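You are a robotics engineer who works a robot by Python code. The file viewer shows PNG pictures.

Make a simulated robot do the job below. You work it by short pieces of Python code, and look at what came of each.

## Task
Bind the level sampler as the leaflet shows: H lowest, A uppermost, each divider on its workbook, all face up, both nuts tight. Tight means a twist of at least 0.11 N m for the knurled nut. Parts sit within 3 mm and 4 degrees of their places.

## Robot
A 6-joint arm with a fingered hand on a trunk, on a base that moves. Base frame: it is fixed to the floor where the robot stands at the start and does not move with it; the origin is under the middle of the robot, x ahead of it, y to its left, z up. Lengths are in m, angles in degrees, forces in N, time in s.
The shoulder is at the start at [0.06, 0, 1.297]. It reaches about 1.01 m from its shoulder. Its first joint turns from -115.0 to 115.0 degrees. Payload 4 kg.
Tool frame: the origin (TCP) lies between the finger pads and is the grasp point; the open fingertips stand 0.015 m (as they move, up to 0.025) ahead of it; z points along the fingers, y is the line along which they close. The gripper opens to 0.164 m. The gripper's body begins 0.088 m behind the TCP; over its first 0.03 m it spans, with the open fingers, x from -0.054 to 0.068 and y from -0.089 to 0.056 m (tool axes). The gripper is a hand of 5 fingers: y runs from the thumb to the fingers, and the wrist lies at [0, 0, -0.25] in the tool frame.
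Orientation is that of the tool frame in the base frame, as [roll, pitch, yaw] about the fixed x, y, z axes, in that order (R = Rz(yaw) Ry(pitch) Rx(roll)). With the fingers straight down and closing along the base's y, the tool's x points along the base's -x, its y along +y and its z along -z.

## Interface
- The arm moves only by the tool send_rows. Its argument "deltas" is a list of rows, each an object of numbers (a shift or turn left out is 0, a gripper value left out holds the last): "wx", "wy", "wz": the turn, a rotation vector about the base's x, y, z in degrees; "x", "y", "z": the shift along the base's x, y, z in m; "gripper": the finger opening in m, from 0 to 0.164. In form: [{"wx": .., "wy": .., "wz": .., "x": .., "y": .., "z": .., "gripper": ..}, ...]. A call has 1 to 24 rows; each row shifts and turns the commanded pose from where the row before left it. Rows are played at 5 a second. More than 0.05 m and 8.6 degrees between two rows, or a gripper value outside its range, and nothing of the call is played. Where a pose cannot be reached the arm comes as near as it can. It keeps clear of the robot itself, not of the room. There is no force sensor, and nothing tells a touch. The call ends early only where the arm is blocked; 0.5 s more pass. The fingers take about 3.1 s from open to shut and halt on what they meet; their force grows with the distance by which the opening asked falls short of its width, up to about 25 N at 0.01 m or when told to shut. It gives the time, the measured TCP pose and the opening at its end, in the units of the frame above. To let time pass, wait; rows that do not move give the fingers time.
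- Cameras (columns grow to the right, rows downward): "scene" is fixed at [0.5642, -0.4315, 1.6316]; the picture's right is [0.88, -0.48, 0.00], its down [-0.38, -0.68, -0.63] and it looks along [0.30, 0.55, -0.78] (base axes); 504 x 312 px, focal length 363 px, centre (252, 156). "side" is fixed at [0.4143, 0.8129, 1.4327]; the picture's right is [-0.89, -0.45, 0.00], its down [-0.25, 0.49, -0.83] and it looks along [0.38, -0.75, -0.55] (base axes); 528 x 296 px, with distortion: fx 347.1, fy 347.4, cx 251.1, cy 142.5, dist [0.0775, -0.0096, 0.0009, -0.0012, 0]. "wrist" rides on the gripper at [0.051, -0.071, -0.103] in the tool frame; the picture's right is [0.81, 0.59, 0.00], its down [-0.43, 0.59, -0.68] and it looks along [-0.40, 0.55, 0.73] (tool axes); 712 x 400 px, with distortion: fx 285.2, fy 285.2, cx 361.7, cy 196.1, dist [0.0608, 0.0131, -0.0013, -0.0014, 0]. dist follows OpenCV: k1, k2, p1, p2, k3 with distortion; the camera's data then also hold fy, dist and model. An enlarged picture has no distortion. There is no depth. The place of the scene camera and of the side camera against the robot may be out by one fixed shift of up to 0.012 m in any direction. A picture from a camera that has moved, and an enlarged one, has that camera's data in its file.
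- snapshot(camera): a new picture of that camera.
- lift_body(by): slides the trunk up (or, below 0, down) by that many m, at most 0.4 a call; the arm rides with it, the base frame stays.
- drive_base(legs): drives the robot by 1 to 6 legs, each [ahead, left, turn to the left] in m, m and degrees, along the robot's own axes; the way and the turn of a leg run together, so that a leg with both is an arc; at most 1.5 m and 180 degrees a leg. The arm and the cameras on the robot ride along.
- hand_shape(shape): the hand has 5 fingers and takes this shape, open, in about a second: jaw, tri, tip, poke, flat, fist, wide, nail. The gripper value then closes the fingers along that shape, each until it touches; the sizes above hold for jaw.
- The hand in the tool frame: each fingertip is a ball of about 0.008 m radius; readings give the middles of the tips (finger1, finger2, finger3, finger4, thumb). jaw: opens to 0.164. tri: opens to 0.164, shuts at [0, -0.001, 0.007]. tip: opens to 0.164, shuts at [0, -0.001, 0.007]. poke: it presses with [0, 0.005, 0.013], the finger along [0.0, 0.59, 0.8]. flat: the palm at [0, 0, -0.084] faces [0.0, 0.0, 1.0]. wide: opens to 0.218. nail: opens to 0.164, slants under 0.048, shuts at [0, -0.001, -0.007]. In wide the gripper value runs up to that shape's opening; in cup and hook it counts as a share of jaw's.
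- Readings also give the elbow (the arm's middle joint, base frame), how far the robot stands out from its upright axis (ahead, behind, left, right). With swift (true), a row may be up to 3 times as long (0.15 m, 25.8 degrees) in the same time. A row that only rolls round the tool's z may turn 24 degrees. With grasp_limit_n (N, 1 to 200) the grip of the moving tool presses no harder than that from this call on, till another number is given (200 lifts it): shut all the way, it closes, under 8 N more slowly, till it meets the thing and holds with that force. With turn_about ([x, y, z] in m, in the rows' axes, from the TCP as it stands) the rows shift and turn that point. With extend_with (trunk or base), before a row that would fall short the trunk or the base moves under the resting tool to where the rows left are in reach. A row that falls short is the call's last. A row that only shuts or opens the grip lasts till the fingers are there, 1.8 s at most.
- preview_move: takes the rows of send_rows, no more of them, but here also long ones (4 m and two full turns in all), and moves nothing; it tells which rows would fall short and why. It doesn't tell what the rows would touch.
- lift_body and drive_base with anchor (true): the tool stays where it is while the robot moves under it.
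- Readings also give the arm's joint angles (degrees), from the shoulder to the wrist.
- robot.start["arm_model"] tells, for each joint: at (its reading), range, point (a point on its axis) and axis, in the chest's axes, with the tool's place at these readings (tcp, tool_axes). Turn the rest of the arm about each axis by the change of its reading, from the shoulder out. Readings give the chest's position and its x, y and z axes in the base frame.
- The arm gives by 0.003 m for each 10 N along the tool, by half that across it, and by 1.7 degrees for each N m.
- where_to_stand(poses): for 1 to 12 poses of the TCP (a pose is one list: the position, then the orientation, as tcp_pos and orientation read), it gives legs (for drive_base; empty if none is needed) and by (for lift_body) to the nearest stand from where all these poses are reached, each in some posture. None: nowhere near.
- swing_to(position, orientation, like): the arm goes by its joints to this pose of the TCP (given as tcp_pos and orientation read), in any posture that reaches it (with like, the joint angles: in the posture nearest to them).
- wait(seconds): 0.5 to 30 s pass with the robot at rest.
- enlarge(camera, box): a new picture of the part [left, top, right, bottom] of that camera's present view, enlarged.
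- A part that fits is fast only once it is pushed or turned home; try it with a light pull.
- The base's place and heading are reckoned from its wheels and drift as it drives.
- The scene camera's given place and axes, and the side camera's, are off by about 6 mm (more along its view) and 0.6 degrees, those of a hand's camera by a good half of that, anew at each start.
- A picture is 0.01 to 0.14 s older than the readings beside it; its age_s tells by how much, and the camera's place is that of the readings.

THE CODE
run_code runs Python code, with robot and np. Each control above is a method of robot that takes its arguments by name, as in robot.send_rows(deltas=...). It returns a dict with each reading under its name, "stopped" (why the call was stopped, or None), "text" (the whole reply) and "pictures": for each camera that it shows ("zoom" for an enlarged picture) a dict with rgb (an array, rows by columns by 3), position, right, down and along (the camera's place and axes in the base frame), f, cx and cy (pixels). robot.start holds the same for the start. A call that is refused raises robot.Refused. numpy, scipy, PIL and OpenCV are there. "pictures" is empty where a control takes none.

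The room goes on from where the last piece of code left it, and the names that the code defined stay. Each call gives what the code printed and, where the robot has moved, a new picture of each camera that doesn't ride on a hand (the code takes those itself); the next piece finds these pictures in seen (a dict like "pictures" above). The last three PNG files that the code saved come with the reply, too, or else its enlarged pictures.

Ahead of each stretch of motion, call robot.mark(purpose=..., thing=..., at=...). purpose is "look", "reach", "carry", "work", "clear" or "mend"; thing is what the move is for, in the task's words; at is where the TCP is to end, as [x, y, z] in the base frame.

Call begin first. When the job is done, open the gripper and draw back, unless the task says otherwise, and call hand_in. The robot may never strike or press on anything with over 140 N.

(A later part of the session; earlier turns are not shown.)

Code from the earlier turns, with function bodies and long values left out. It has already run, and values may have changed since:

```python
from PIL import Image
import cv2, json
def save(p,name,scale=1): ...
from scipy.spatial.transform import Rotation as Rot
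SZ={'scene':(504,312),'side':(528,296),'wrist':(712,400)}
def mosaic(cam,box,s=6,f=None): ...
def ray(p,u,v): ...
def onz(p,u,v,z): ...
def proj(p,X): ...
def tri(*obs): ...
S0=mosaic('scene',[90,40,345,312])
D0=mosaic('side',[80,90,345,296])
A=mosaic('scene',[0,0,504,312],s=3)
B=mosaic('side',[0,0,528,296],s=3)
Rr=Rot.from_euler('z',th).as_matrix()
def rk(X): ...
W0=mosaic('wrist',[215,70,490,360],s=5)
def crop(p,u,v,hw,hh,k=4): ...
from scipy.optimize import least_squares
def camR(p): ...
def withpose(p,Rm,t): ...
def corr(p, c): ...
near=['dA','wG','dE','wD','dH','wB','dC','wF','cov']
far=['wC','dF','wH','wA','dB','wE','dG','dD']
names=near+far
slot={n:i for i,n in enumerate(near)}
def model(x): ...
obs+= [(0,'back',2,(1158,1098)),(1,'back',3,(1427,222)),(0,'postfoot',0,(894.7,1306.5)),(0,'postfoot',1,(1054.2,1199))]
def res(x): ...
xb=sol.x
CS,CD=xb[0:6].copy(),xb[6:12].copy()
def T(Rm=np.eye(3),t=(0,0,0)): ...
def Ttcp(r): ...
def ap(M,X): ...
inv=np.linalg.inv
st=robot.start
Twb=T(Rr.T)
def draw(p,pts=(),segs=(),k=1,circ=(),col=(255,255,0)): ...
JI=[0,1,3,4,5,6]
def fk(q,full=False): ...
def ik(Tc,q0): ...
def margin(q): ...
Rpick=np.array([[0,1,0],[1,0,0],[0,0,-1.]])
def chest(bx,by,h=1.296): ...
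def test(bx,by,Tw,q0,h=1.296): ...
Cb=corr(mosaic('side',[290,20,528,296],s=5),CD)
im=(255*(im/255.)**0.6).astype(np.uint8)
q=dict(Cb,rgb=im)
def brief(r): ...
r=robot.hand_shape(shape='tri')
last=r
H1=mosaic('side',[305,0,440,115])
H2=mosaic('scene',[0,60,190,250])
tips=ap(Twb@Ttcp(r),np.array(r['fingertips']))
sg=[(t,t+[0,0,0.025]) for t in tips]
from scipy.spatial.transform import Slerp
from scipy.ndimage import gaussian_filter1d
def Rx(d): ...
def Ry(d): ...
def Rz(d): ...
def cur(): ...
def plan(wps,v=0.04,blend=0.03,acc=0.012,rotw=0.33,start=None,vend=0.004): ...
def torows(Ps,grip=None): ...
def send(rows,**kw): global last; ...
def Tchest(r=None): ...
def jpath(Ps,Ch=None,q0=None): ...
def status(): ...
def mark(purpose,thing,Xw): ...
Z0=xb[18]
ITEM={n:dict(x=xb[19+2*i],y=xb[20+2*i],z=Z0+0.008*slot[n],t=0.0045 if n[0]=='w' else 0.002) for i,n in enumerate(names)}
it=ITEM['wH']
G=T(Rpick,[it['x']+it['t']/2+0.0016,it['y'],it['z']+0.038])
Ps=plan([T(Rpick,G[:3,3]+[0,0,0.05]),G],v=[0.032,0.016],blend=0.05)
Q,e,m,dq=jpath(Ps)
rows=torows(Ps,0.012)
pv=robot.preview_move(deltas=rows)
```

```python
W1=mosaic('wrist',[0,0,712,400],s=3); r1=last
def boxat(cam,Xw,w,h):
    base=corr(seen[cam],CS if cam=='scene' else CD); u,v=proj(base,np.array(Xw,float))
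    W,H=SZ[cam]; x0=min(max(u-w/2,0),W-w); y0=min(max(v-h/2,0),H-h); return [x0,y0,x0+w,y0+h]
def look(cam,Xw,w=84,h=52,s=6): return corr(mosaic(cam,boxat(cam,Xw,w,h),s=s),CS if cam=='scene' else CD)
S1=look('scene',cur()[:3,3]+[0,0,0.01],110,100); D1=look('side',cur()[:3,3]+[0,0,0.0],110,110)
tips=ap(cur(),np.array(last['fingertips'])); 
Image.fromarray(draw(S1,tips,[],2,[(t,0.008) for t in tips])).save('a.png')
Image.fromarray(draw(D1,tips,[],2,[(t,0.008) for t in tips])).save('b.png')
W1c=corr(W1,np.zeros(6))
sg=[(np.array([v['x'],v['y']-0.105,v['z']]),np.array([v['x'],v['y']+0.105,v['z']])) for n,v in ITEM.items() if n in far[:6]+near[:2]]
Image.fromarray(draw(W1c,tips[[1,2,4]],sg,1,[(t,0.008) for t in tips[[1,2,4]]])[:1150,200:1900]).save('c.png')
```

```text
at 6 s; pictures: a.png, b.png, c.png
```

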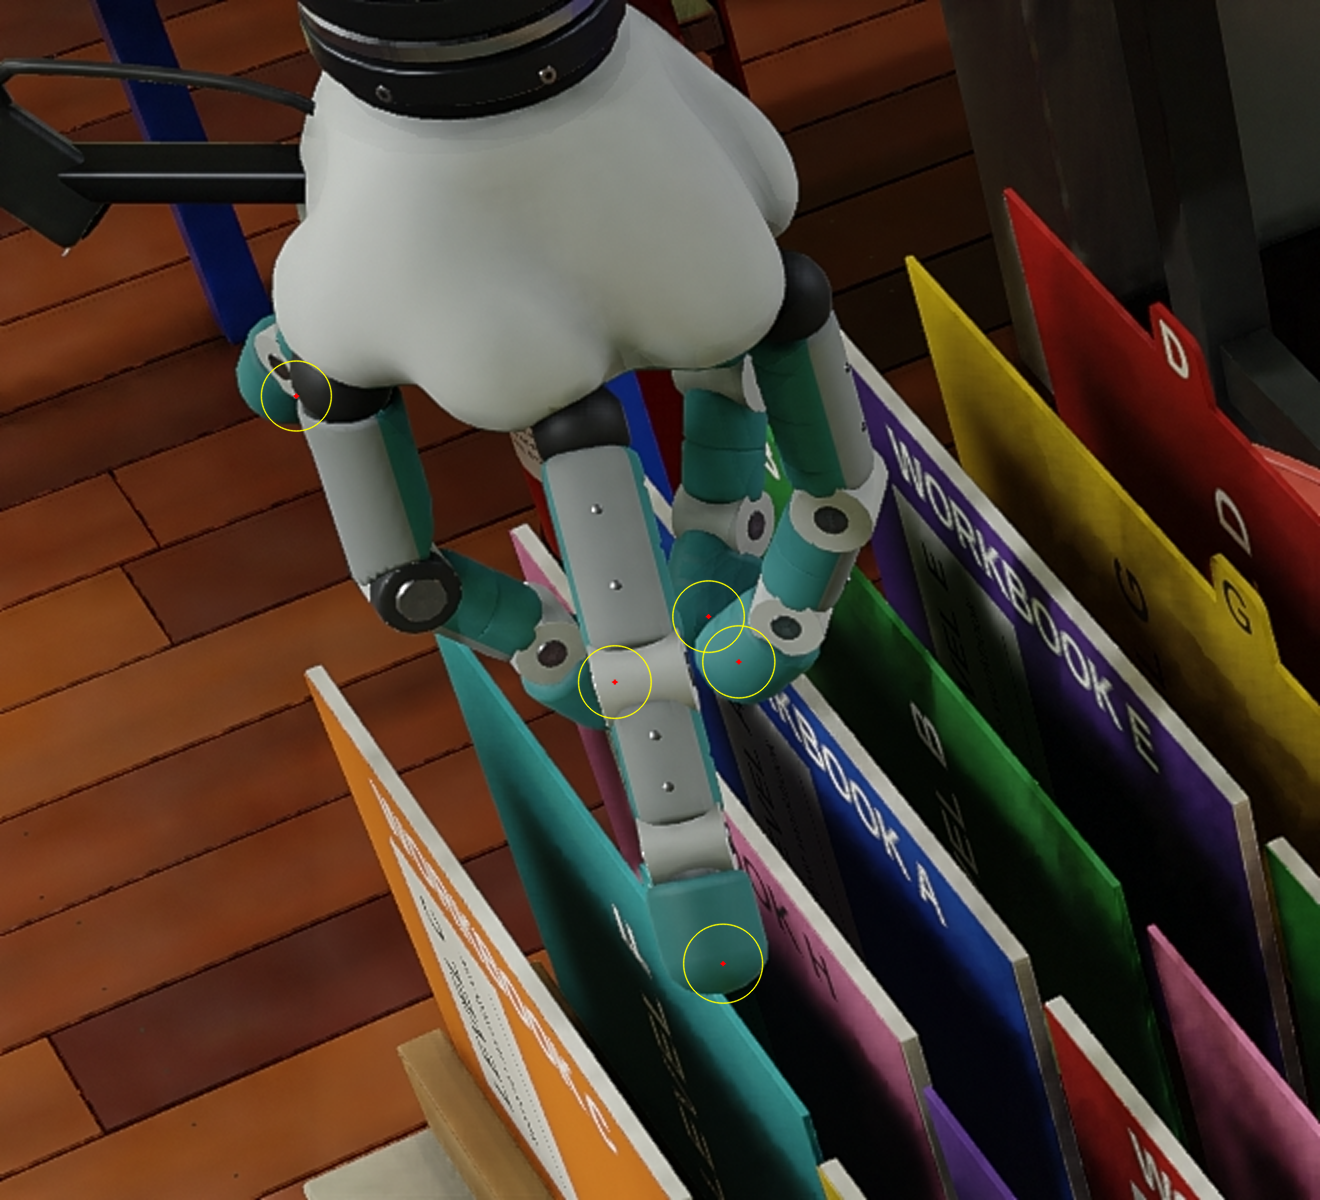

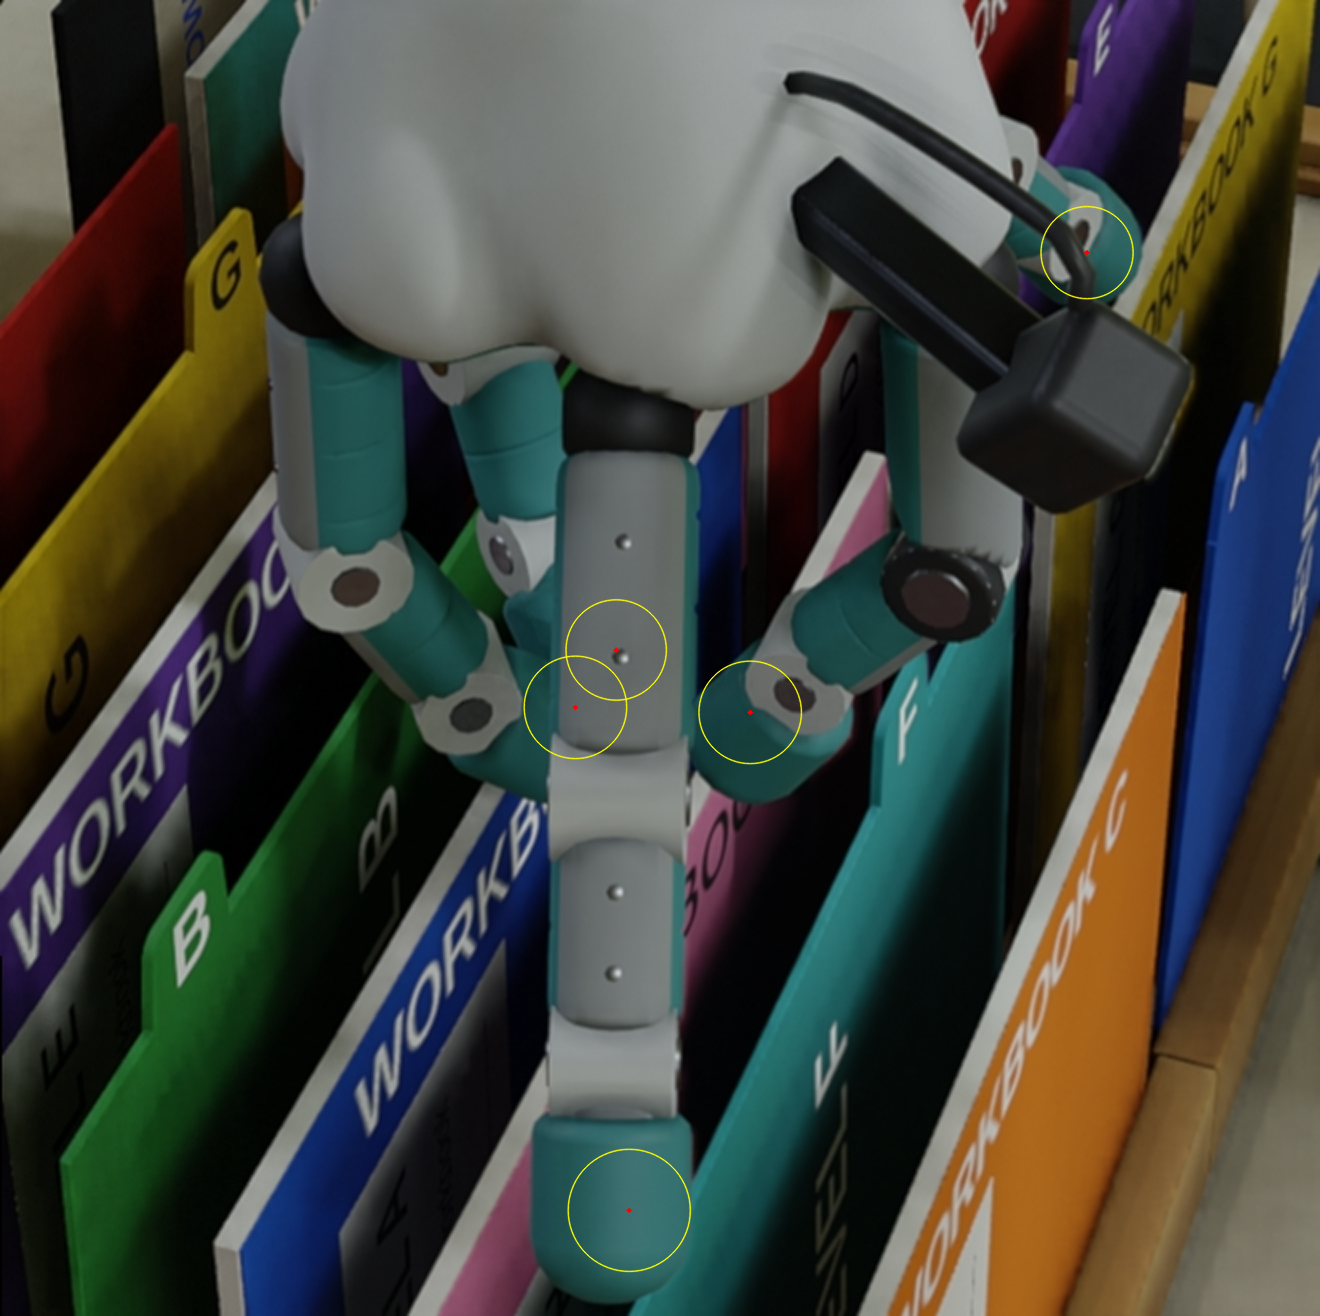

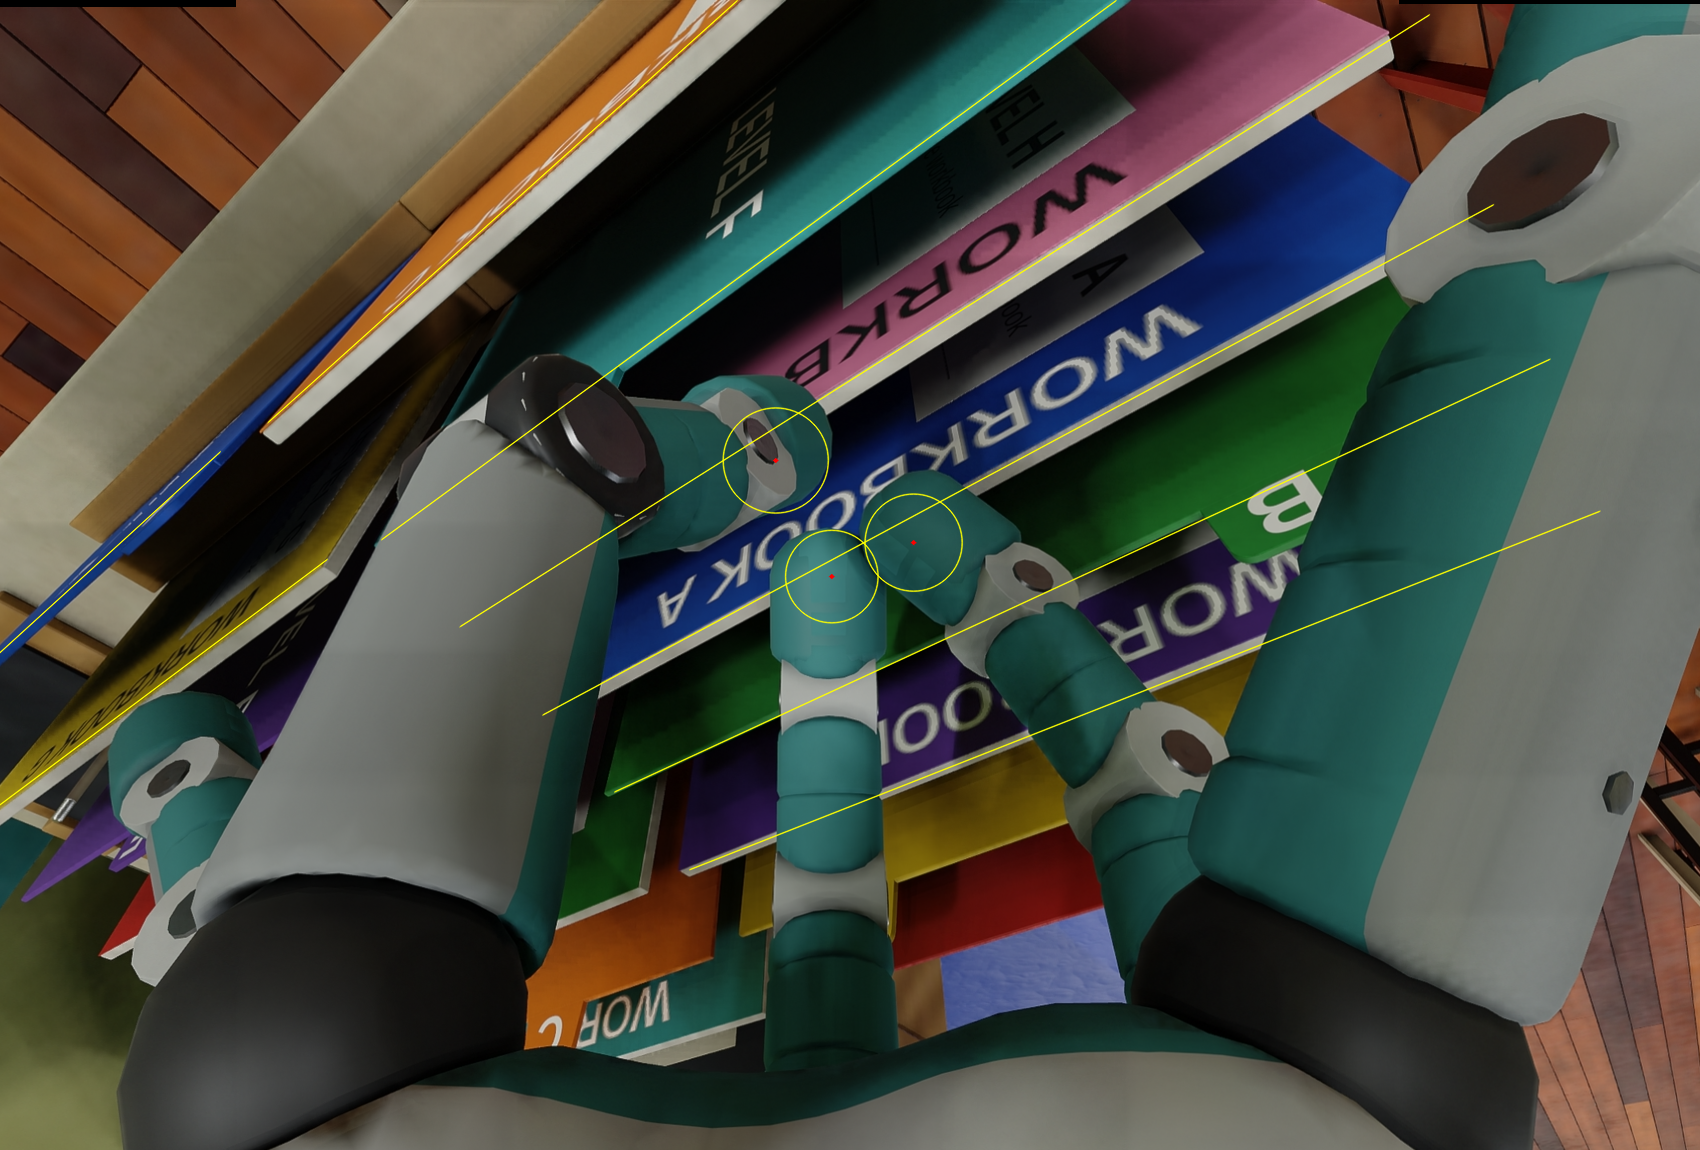

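```python
def onplane(p,u,v,M,n,d):
    """hit of the pixel's ray with the plane n.X=d of frame M, in that frame"""
    o,dd=ray(p,u,v); Mi=inv(M); o=ap(Mi,o); dd=Mi[:3,:3]@dd; n=np.array(n,float); return o+dd*(d-n@o)/(n@dd)
M=cur()
print('thumb pins scene',onplane(S1,551/2,653/2,M,[1,0,0],-0.0100),onplane(S1,420/2,598/2,M,[1,0,0],-0.011))
print('thumb pins side',onplane(D1,795/2,692/2,M,[1,0,0],0.0100),onplane(D1,934/2,598/2,M,[1,0,0],0.011))
print('thumb pins wrist',onplane(W1c,963,440,M,[1,0,0],0.0100),onplane(W1c,800,432,M,[1,0,0],0.011))
X,e=tri((D1,795/2,692/2),(W1c,963,440)); print(ap(inv(M),X),e)
X,e=tri((D1,934/2,598/2),(W1c,800,432)); print(ap(inv(M),X),e)
X,e=tri((D1,470/2,715/2),(W1c,1232,574)); print('f2 distal',ap(inv(M),X),e)
X,e=tri((D1,354/2,586/2),(W1c,1387,752)); print('f2 mid',ap(inv(M),X),e)
Wz=corr(mosaic('wrist',[290,110,450,270],s=6),np.zeros(6)); 
im=(255*(Wz['rgb']/255.)**0.7).astype(np.uint8); Image.fromarray(im).save('a.png')
# view rectified onto the thumb's plane
def rectify(p,M,o,a,b,ra,rb,res=0.0001):
    U,V=np.meshgrid(np.arange(ra[0],ra[1],res),np.arange(rb[0],rb[1],res))
    X=ap(M,np.array(o)+U[...,None]*np.array(a)+V[...,None]*np.array(b)); uv=proj(p,X).astype(np.float32)
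    return cv2.remap(p['rgb'],uv[...,0],uv[...,1],cv2.INTER_CUBIC)
def grid(im,ra,rb,res=0.0001,step=0.01):
    im=im.copy()
    for a in np.arange(np.ceil(ra[0]/step)*step,ra[1],step): cv2.line(im,(int((a-ra[0])/res),0),(int((a-ra[0])/res),im.shape[0]),(255,255,0) if abs(a)<1e-6 else (140,140,140),1)
    for b in np.arange(np.ceil(rb[0]/step)*step,rb[1],step): cv2.line(im,(0,int((b-rb[0])/res)),(im.shape[1],int((b-rb[0])/res)),(255,255,0) if abs(b)<1e-6 else (140,140,140),1)
    return im
ra=(-0.06,0.01); rb=(-0.05,0.03)
Image.fromarray(np.hstack([grid((255*(rectify(p,M,[0,0,0],[0,1,0],[0,0,1],ra,rb)/255.)**0.7).astype(np.uint8),ra,rb) for p in (S1,D1)])).save('b.png')
```

```text
thumb pins scene [-0.01   -0.0278 -0.0157] [-0.011  -0.0496 -0.0419]
thumb pins side [ 0.01   -0.0256 -0.0101] [ 0.011  -0.0472 -0.0359]
thumb pins wrist [ 0.01   -0.0282 -0.0137] [ 0.011  -0.0494 -0.0391]
[ 0.0067 -0.0247 -0.0069] [0.00016445325960480874, 0.00016445325960490434]
[ 0.0054 -0.046  -0.0307] [0.00048108686407305636, 0.00048108686407318164]
f2 distal [ 0.023   0.0224 -0.0018] [7.907611160607056e-05, 7.907611160613454e-05]
f2 mid [ 0.034   0.0353 -0.0329] [7.679471921544875e-08, 7.679471934927071e-08]
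at 6 s; pictures: a.png, b.png
```

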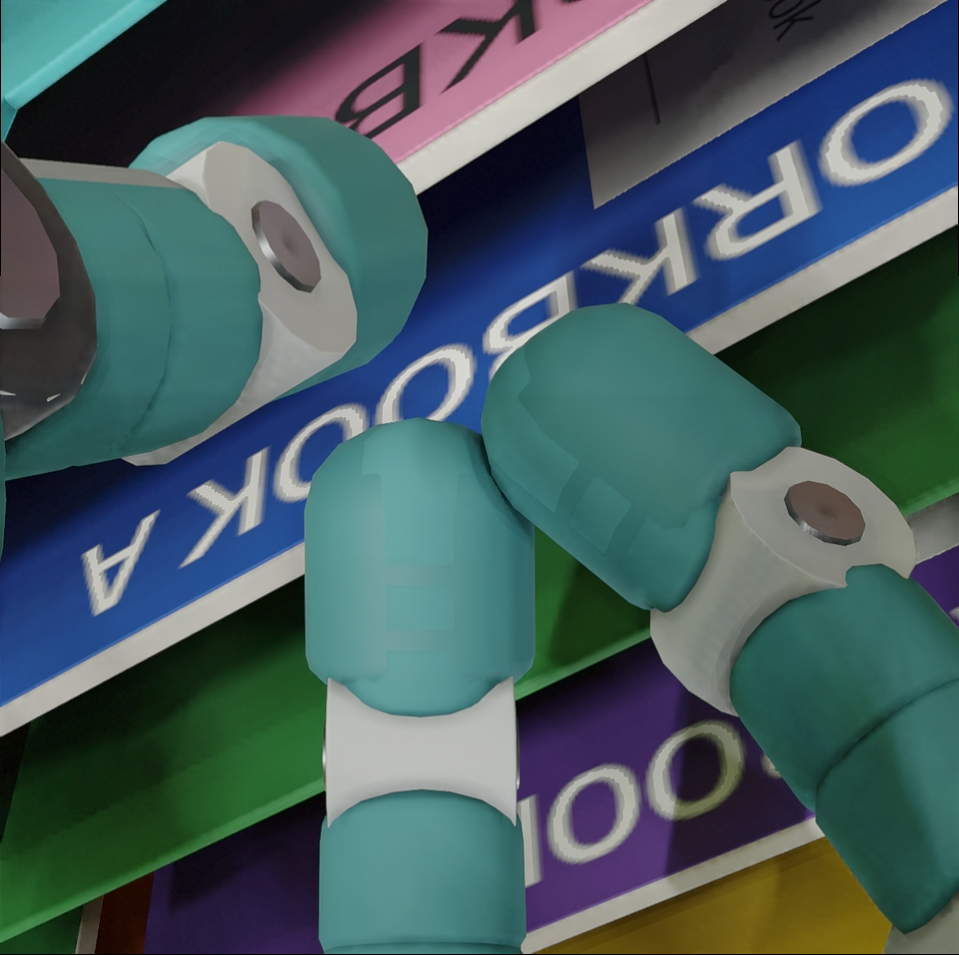

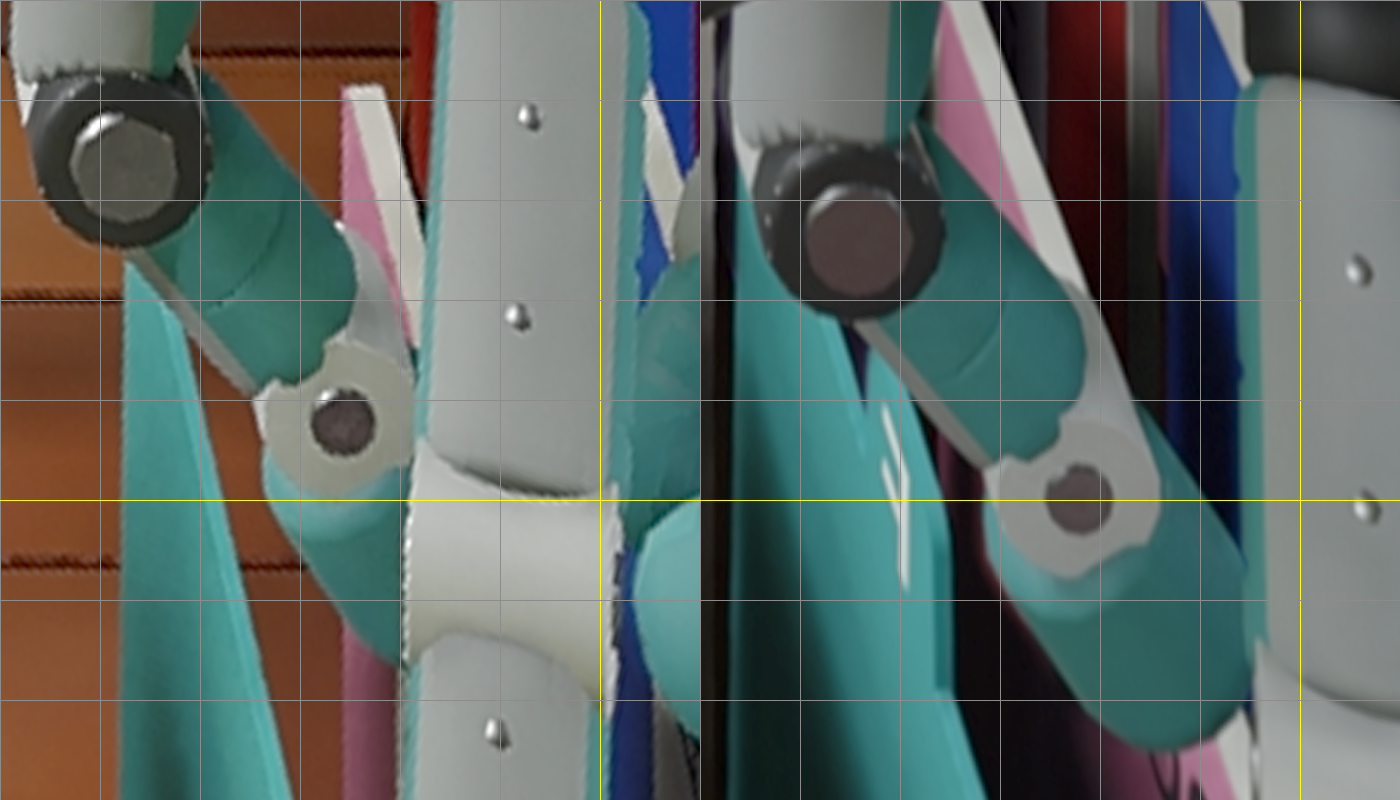

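```python
def sample(im,uv): 
    uv=uv.astype(np.float32); s=uv.shape[:-1]
    return cv2.remap(im,uv[...,0].reshape(s[0],-1),uv[...,1].reshape(s[0],-1),cv2.INTER_LINEAR,borderMode=cv2.BORDER_CONSTANT,borderValue=0).reshape(*s,3)
def tiles(items,k=4,hw=30,cols=6):
    ims=[]
    for p,uv,lab in items:
        c=(255*(crop(p,uv[0],uv[1],hw,hw,k)/255.)**0.75).astype(np.uint8); o=((np.array(uv)-np.round(uv)+hw+0.5)*k-0.5)
        cv2.drawMarker(c,tuple(int(round(a)) for a in o),(255,0,0),cv2.MARKER_CROSS,14,1); cv2.putText(c,lab,(3,14),0,0.5,(255,255,0),1); ims.append(c)
    while len(ims)%cols: ims.append(ims[0]*0)
    return np.vstack([np.hstack(ims[i:i+cols]) for i in range(0,len(ims),cols)])
W1p={('wC',0):(461,432),('wH',1):(1588,33),('dB',0):(807,794),('wE',0):(882,871),('dG',0):(940,934),('wB',1):(841,888),('dC',1):(913,958),('wF',1):(964,1014),('dD',0):(1093,968),('wG',1):(524,569),('dE',0):(222,899),('wD',0):(300,953)}
Image.fromarray(tiles([(W1,uv,str(k)) for k,uv in W1p.items()])).save('a.png')
P0=model(xb)[3]
for k,uv in W1p.items(): print(k,uv,proj(W1c,P0[k[0]][k[1]]))
```

```text
('wC', 0) (461, 432) [467.4692 422.125 ]
('wH', 1) (1588, 33) [1629.0698   14.3172]
('dB', 0) (807, 794) [813.9461 791.5937]
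('wE', 0) (882, 871) [889.1417 869.252 ]
('dG', 0) (940, 934) [949.634  934.4705]
('wB', 1) (841, 888) [846.2007 884.7588]
('dC', 1) (913, 958) [919.3582 954.9945]
('wF', 1) (964, 1014) [ 970.0311 1012.3572]
('dD', 0) (1093, 968) [1010.4101  997.2896]
('wG', 1) (524, 569) [526.8164 558.9307]
('dE', 0) (222, 899) [224.0697 893.7675]
('wD', 0) (300, 953) [302.5624 950.1325]
at 6 s; pictures: a.png
```

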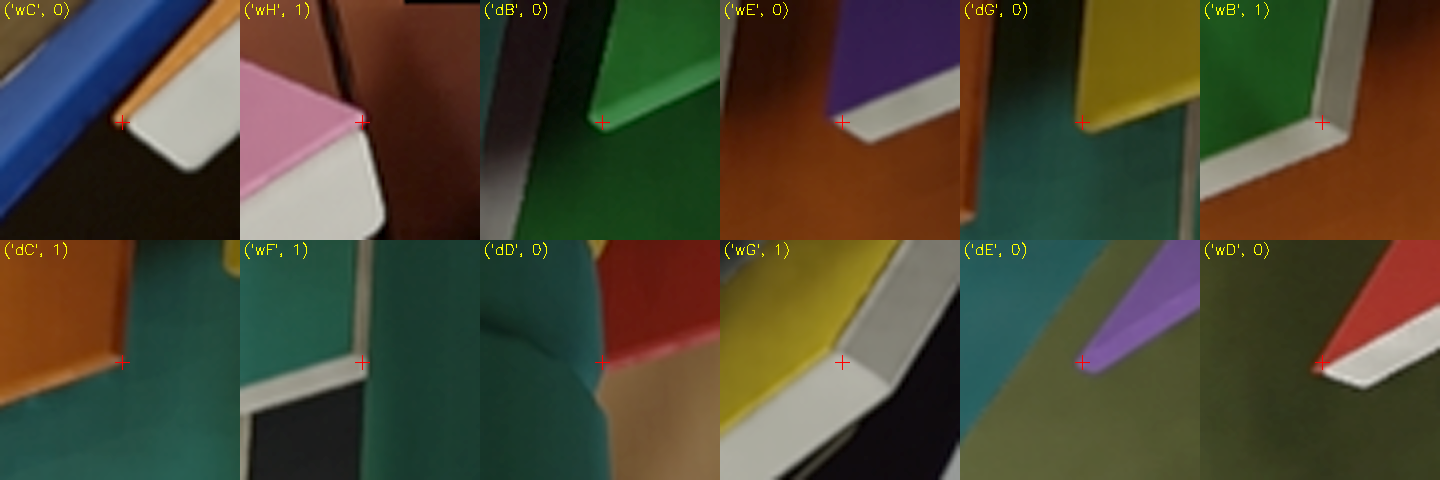

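```python
W1p={('wC',0):(459,431.3),('wH',1):(1589,31.3),('dB',0):(804,792.8),('wE',0):(878.5,870.5),('dG',0):(939.3,934),('wB',1):(838.3,886.3),('dC',1):(911,955.8),('wF',1):(961.5,1011.8),('wG',1):(521.3,565.5),('dE',0):(221,900.3),('wD',0):(297.5,955)}
def Tcam(p): return T(camR(p),p['position'])
def T6(c): return T(Rot.from_rotvec(c[3:6]).as_matrix(),c[:3])
def posed(p,M): return withpose(p,M[:3,:3],M[:3,3])
nb=len(xb)
def model2(x):
    cs,cd,_,P=model(x[:nb]); E=T6(x[12:18])
    def wc(p,r,e):
        Tt=Ttcp(r); return posed(p,Twb@Tt@T6(e)@inv(Tt)@Tcam(p)@E)
    return cs,cd,wc(W0,st,x[nb:nb+6]),wc(W1,r1,x[nb+6:nb+12]),P
obs2=obs+[(3,k[0],k[1],uv) for k,uv in W1p.items()]
def res2(x):
    cams=model2(x); P=cams[4]
    r=[(proj(cams[c],P[n][i])-uv)*(0.5 if c==3 else 1) for c,n,i,uv in obs2]
    pr=np.r_[x[0:3]/0.01,x[3:6]/0.008,x[6:9]/0.01,x[9:12]/0.008,x[12:15]/0.003,x[15:18]/0.005,x[nb:nb+3]/0.0005,x[nb+3:nb+6]/0.002,x[nb+6:nb+9]/0.0005,x[nb+9:]/0.002]
    return np.r_[np.concatenate(r),pr]
x0=np.r_[xb,np.zeros(12)]; x0[12:18]=0
sol=least_squares(res2,x0,loss='soft_l1',x_scale=0.001); x2=sol.x
print(x2[:18].reshape(3,6)); print(x2[nb:].reshape(2,6)); print('z0',x2[18]); 
for i,n in enumerate(names): print(n,x2[19+2*i:21+2*i],round(x2[19+2*i]-0.028*slot[n],4))
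print(x2[19+2*len(names):nb])
r=res2(x2)[:-30].reshape(-1,2); print('rms',np.sqrt((r**2).mean())); print(r[-11:]*2)
cov=np.linalg.inv(sol.jac.T@sol.jac); print(np.sqrt(np.diag(cov))[:21])
```

```text
[[ 0.0006 -0.0025 -0.0093 -0.0011 -0.0113 -0.0001]
 [ 0.0028 -0.0064 -0.0042  0.0051  0.0088  0.0002]
 [ 0.0003 -0.0007 -0.0025  0.0014  0.0026  0.0046]]
[[-0.     -0.      0.0001 -0.0003 -0.0002 -0.    ]
 [ 0.     -0.     -0.0001  0.0001  0.0008  0.0002]]
z0 0.9344839936793604
dA [0.6283 0.0651] 0.6283
wG [0.6582 0.065 ] 0.6302
dE [0.6842 0.0651] 0.6282
wD [0.7144 0.0646] 0.6304
dH [0.7408 0.0646] 0.6288
wB [0.7704 0.0651] 0.6304
dC [0.8021 0.0652] 0.6341
wF [0.8269 0.0646] 0.6309
cov [0.8558 0.0656] 0.6318
wC [0.6302 0.2905] 0.6302
dF [0.6618 0.2902] 0.6338
wH [0.6864 0.2904] 0.6304
wA [0.7145 0.2902] 0.6305
dB [0.7408 0.2904] 0.6288
wE [0.7709 0.2903] 0.6309
dG [0.797  0.2905] 0.629
dD [0.825 0.291] 0.629
[ 0.7417 -0.1933  0.002   0.8542  0.788   0.0112  1.0741  0.2828  0.7895]
rms 0.7073621704824827
[[ 0.2441 -0.1673]
 [ 0.1603  0.0673]
 [ 0.4167  1.1193]
 [ 0.9189 -0.091 ]
 [ 0.5778  0.6489]
 [-0.6178 -0.2214]
 [-0.3239 -0.5014]
 [-0.1752  0.0886]
 [-1.8067  0.1749]
 [-0.6069 -1.0856]
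 [ 1.1458 -0.1603]]
[0.0014 0.0009 0.0037 0.0012 0.0015 0.0007 0.001  0.0008 0.0037 0.0012 0.0014 0.0008 0.0008 0.0023 0.0026 0.0019 0.0018 0.0017 0.0035 0.0007 0.0007]
at 6 s; pictures: none, as the robot has not moved
```

```python
CS,CD=x2[0:6].copy(),x2[6:12].copy(); EW=T6(x2[12:18]); Z0=x2[18]
ITEM={n:dict(x=x2[19+2*i],y=x2[20+2*i],z=Z0+0.008*slot[n],t=0.005 if n[0]=='w' else 0.002) for i,n in enumerate(names)}
def wcam(p): return posed(p,Twb@Tcam(p)@EW)
S1=look('scene',cur()[:3,3]+[0,0,0.01],110,100); D1=look('side',cur()[:3,3]+[0,0,0.0],110,110); W1c=wcam(W1)
M=cur()
tips=ap(M,np.array(last['fingertips']))
ra=(-0.06,0.01); rb=(-0.05,0.03)
def gm(a,g=0.7): return (255*(a/255.)**g).astype(np.uint8)
Image.fromarray(np.hstack([grid(gm(rectify(p,M,[x,0,0],[0,1,0],[0,0,1],ra,rb)),ra,rb) for p,x in ((S1,-0.009),(D1,0.009),(W1c,0.009))])).save('a.png')
# f2 plane
e2=np.array([0.588,0.809,0]); n2=np.array([0.809,-0.588,0]); e3=np.array([-0.588,0.809,0]); n3=np.array([-0.809,-0.588,0])
ra=(-0.01,0.06)
Image.fromarray(np.hstack([grid(gm(rectify(p,M,o,e,[0,0,1],ra,rb)),ra,rb) for p,o,e in ((S1,0.009*n3,e3),(D1,0.009*n2,e2),(W1c,0.009*n2,e2))])).save('b.png')
# plate edge, seen from above
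it=ITEM['wH']; ra=(-0.11,0.11); rb=(-0.02,0.02)
Image.fromarray(grid(gm(rectify(W1c,np.eye(4),[it['x'],it['y'],it['z']],[0,1,0],[1,0,0],ra,rb,0.00015)),ra,rb,0.00015)).save('c.png')
```

```text
at 6 s; pictures: c.png
```

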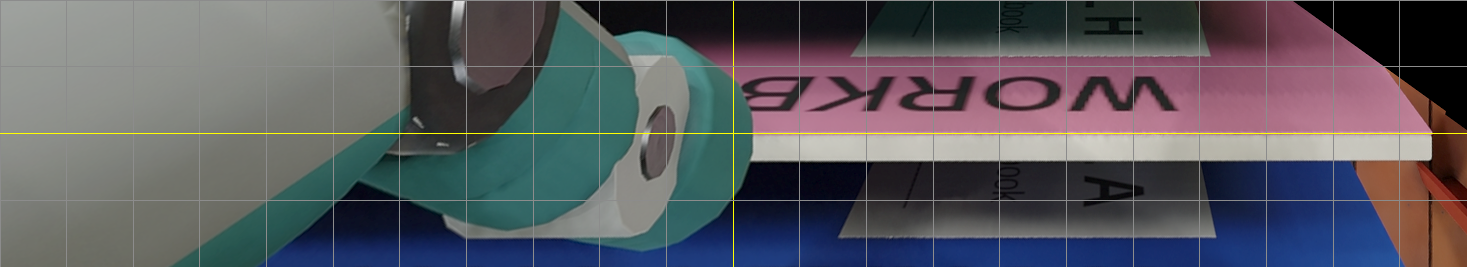

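View /workdir/runs/start0/a.png

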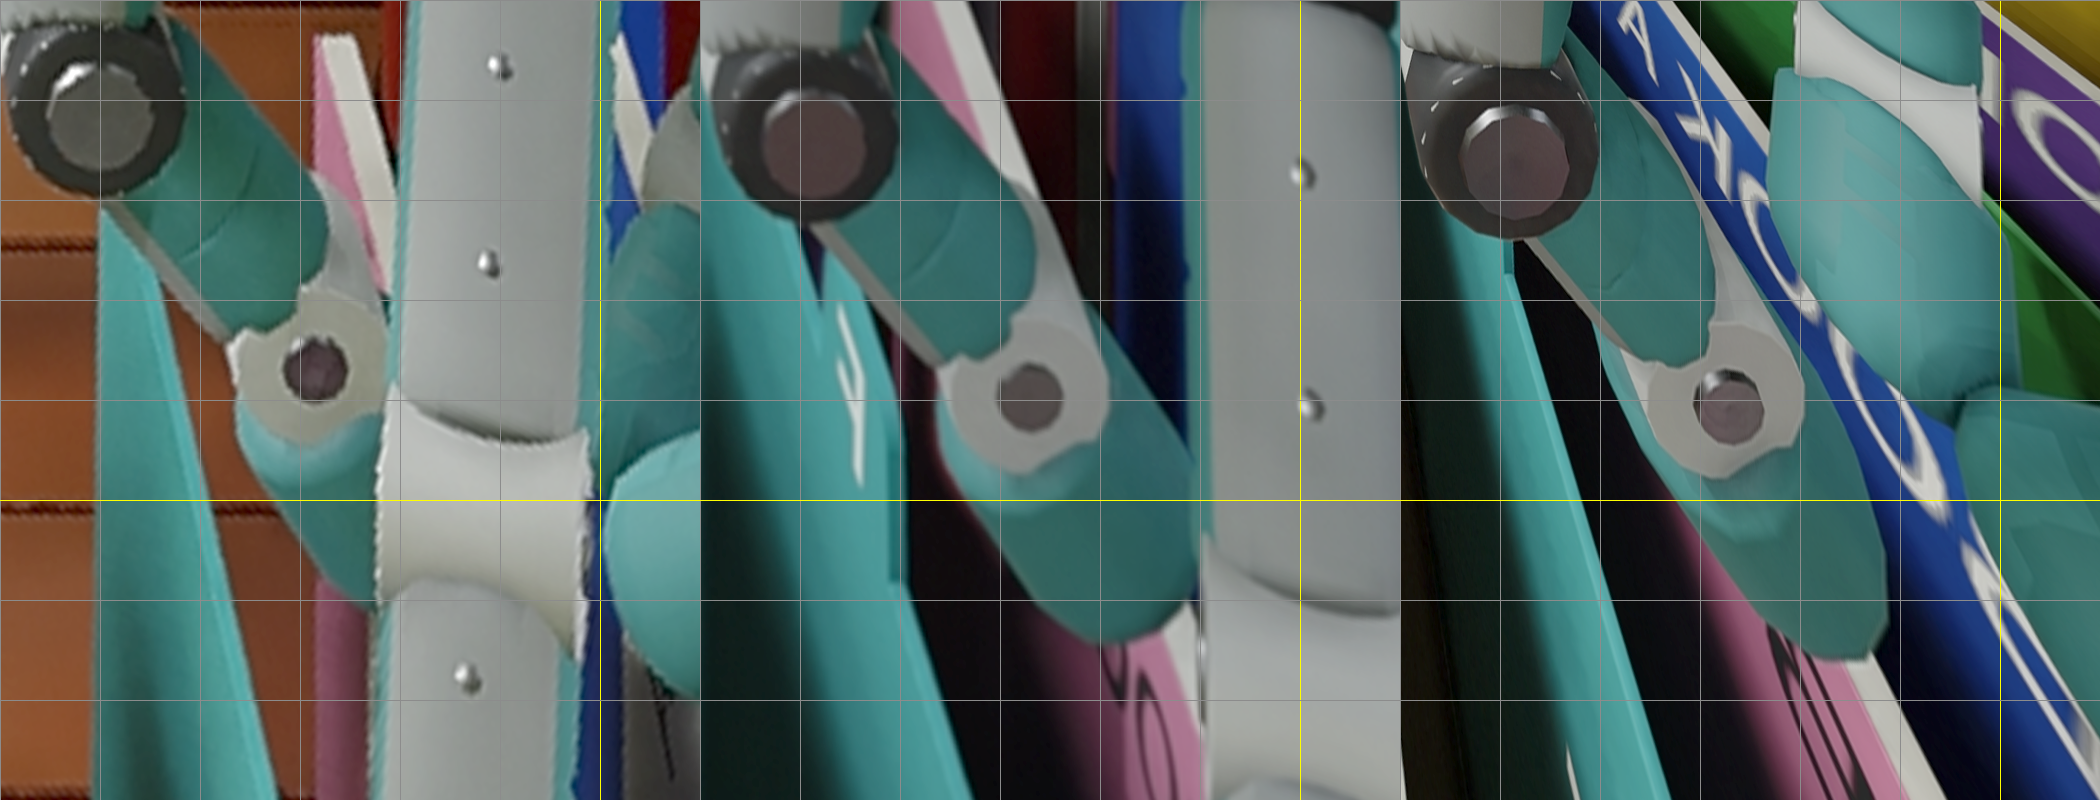

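View /workdir/runs/start0/b.png

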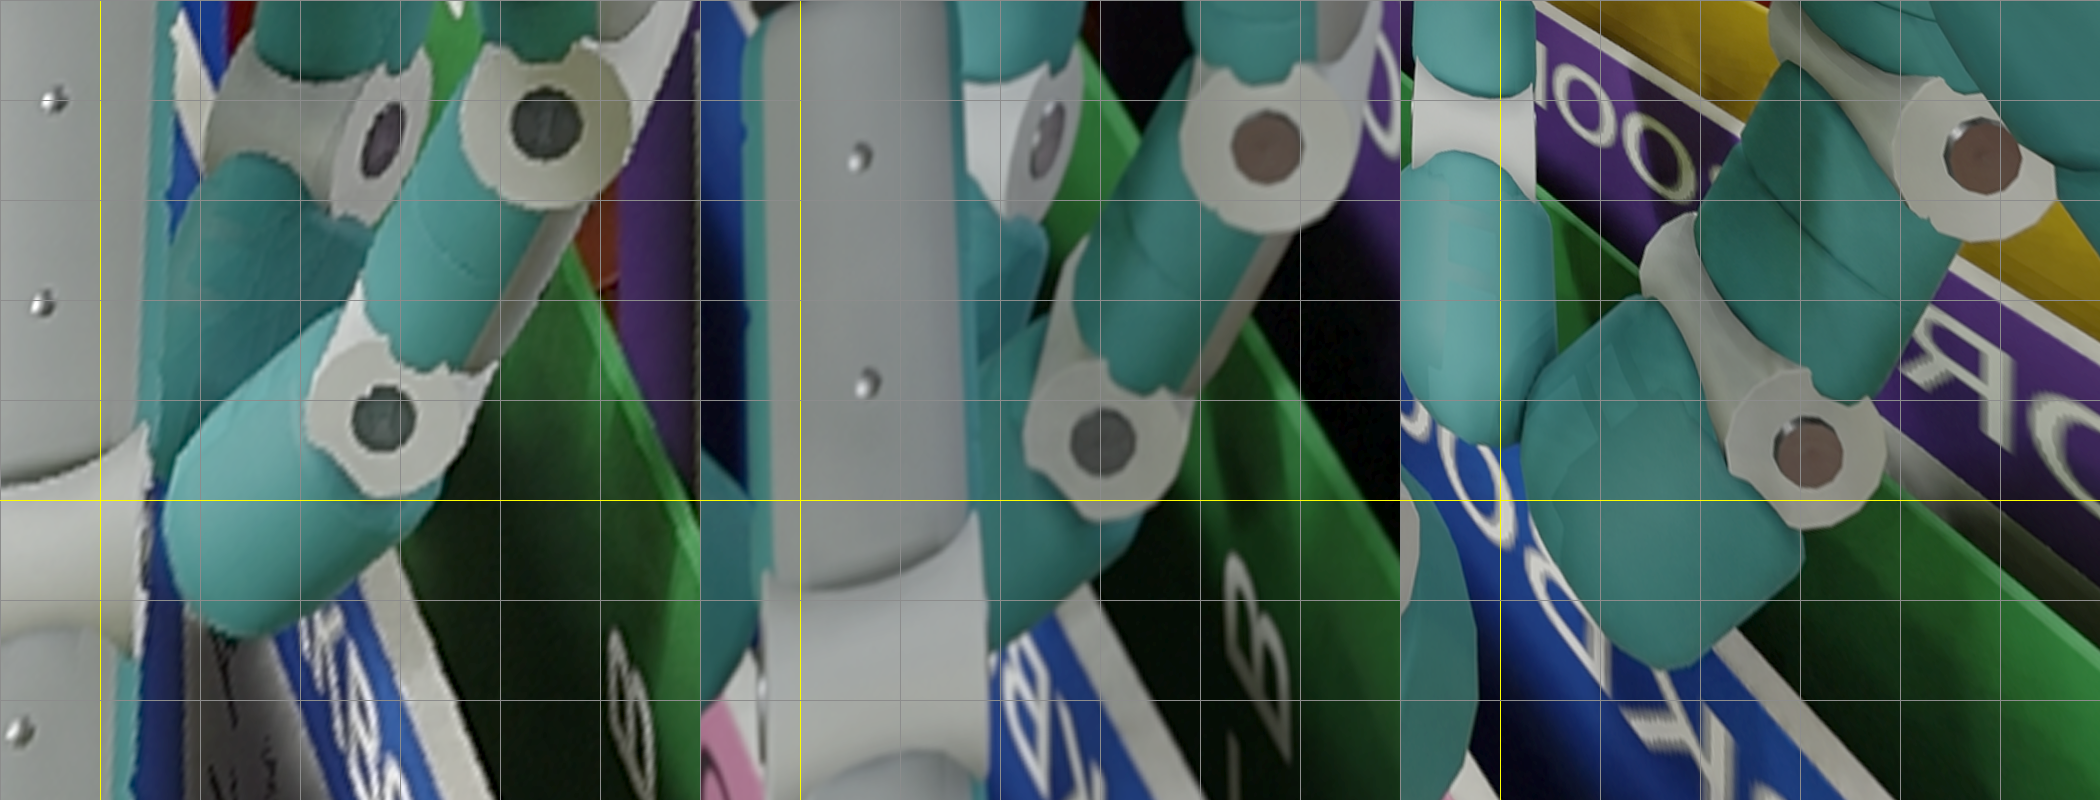

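```python
S0c=corr(S0,CS); D0c=corr(D0,CD)
print('rack foot',onz(S0c,535,1160,0.7795),onz(S0c,1018,875,0.7795), 'table z from', tri((corr(A,CS),755,199),(corr(B,CD),85,734)), tri((S0c,535,1160),(wcam(W0),487,77)))
ye=tri((S0c,535,1160),(wcam(W0),487,77))[0][1]
ra=(0.61,0.88); rb=(-1.01,-0.77)
Image.fromarray(grid(gm(rectify(S0c,np.eye(4),[0,ye,0],[1,0,0],[0,0,-1],ra,rb,0.00018),0.6),ra,rb,0.00018)).save('a.png')
Image.fromarray(gm(rectify(S0c,np.eye(4),[0,ye,0],[1,0,0],[0,0,-1],(0.61,0.88),(-0.89,-0.77),0.00015),0.6)).save('b.png')
```

```text
rack foot [ 0.6169 -0.0475  0.7795] [ 0.8709 -0.0495  0.7795] table z from (array([1.1728, 0.4059, 0.7752]), [0.0006143106300350059, 0.0006143106300347981]) (array([ 0.6168, -0.048 ,  0.7805]), [0.00010830325306548107, 0.00010830325306544147])
at 6 s; pictures: a.png, b.png
```

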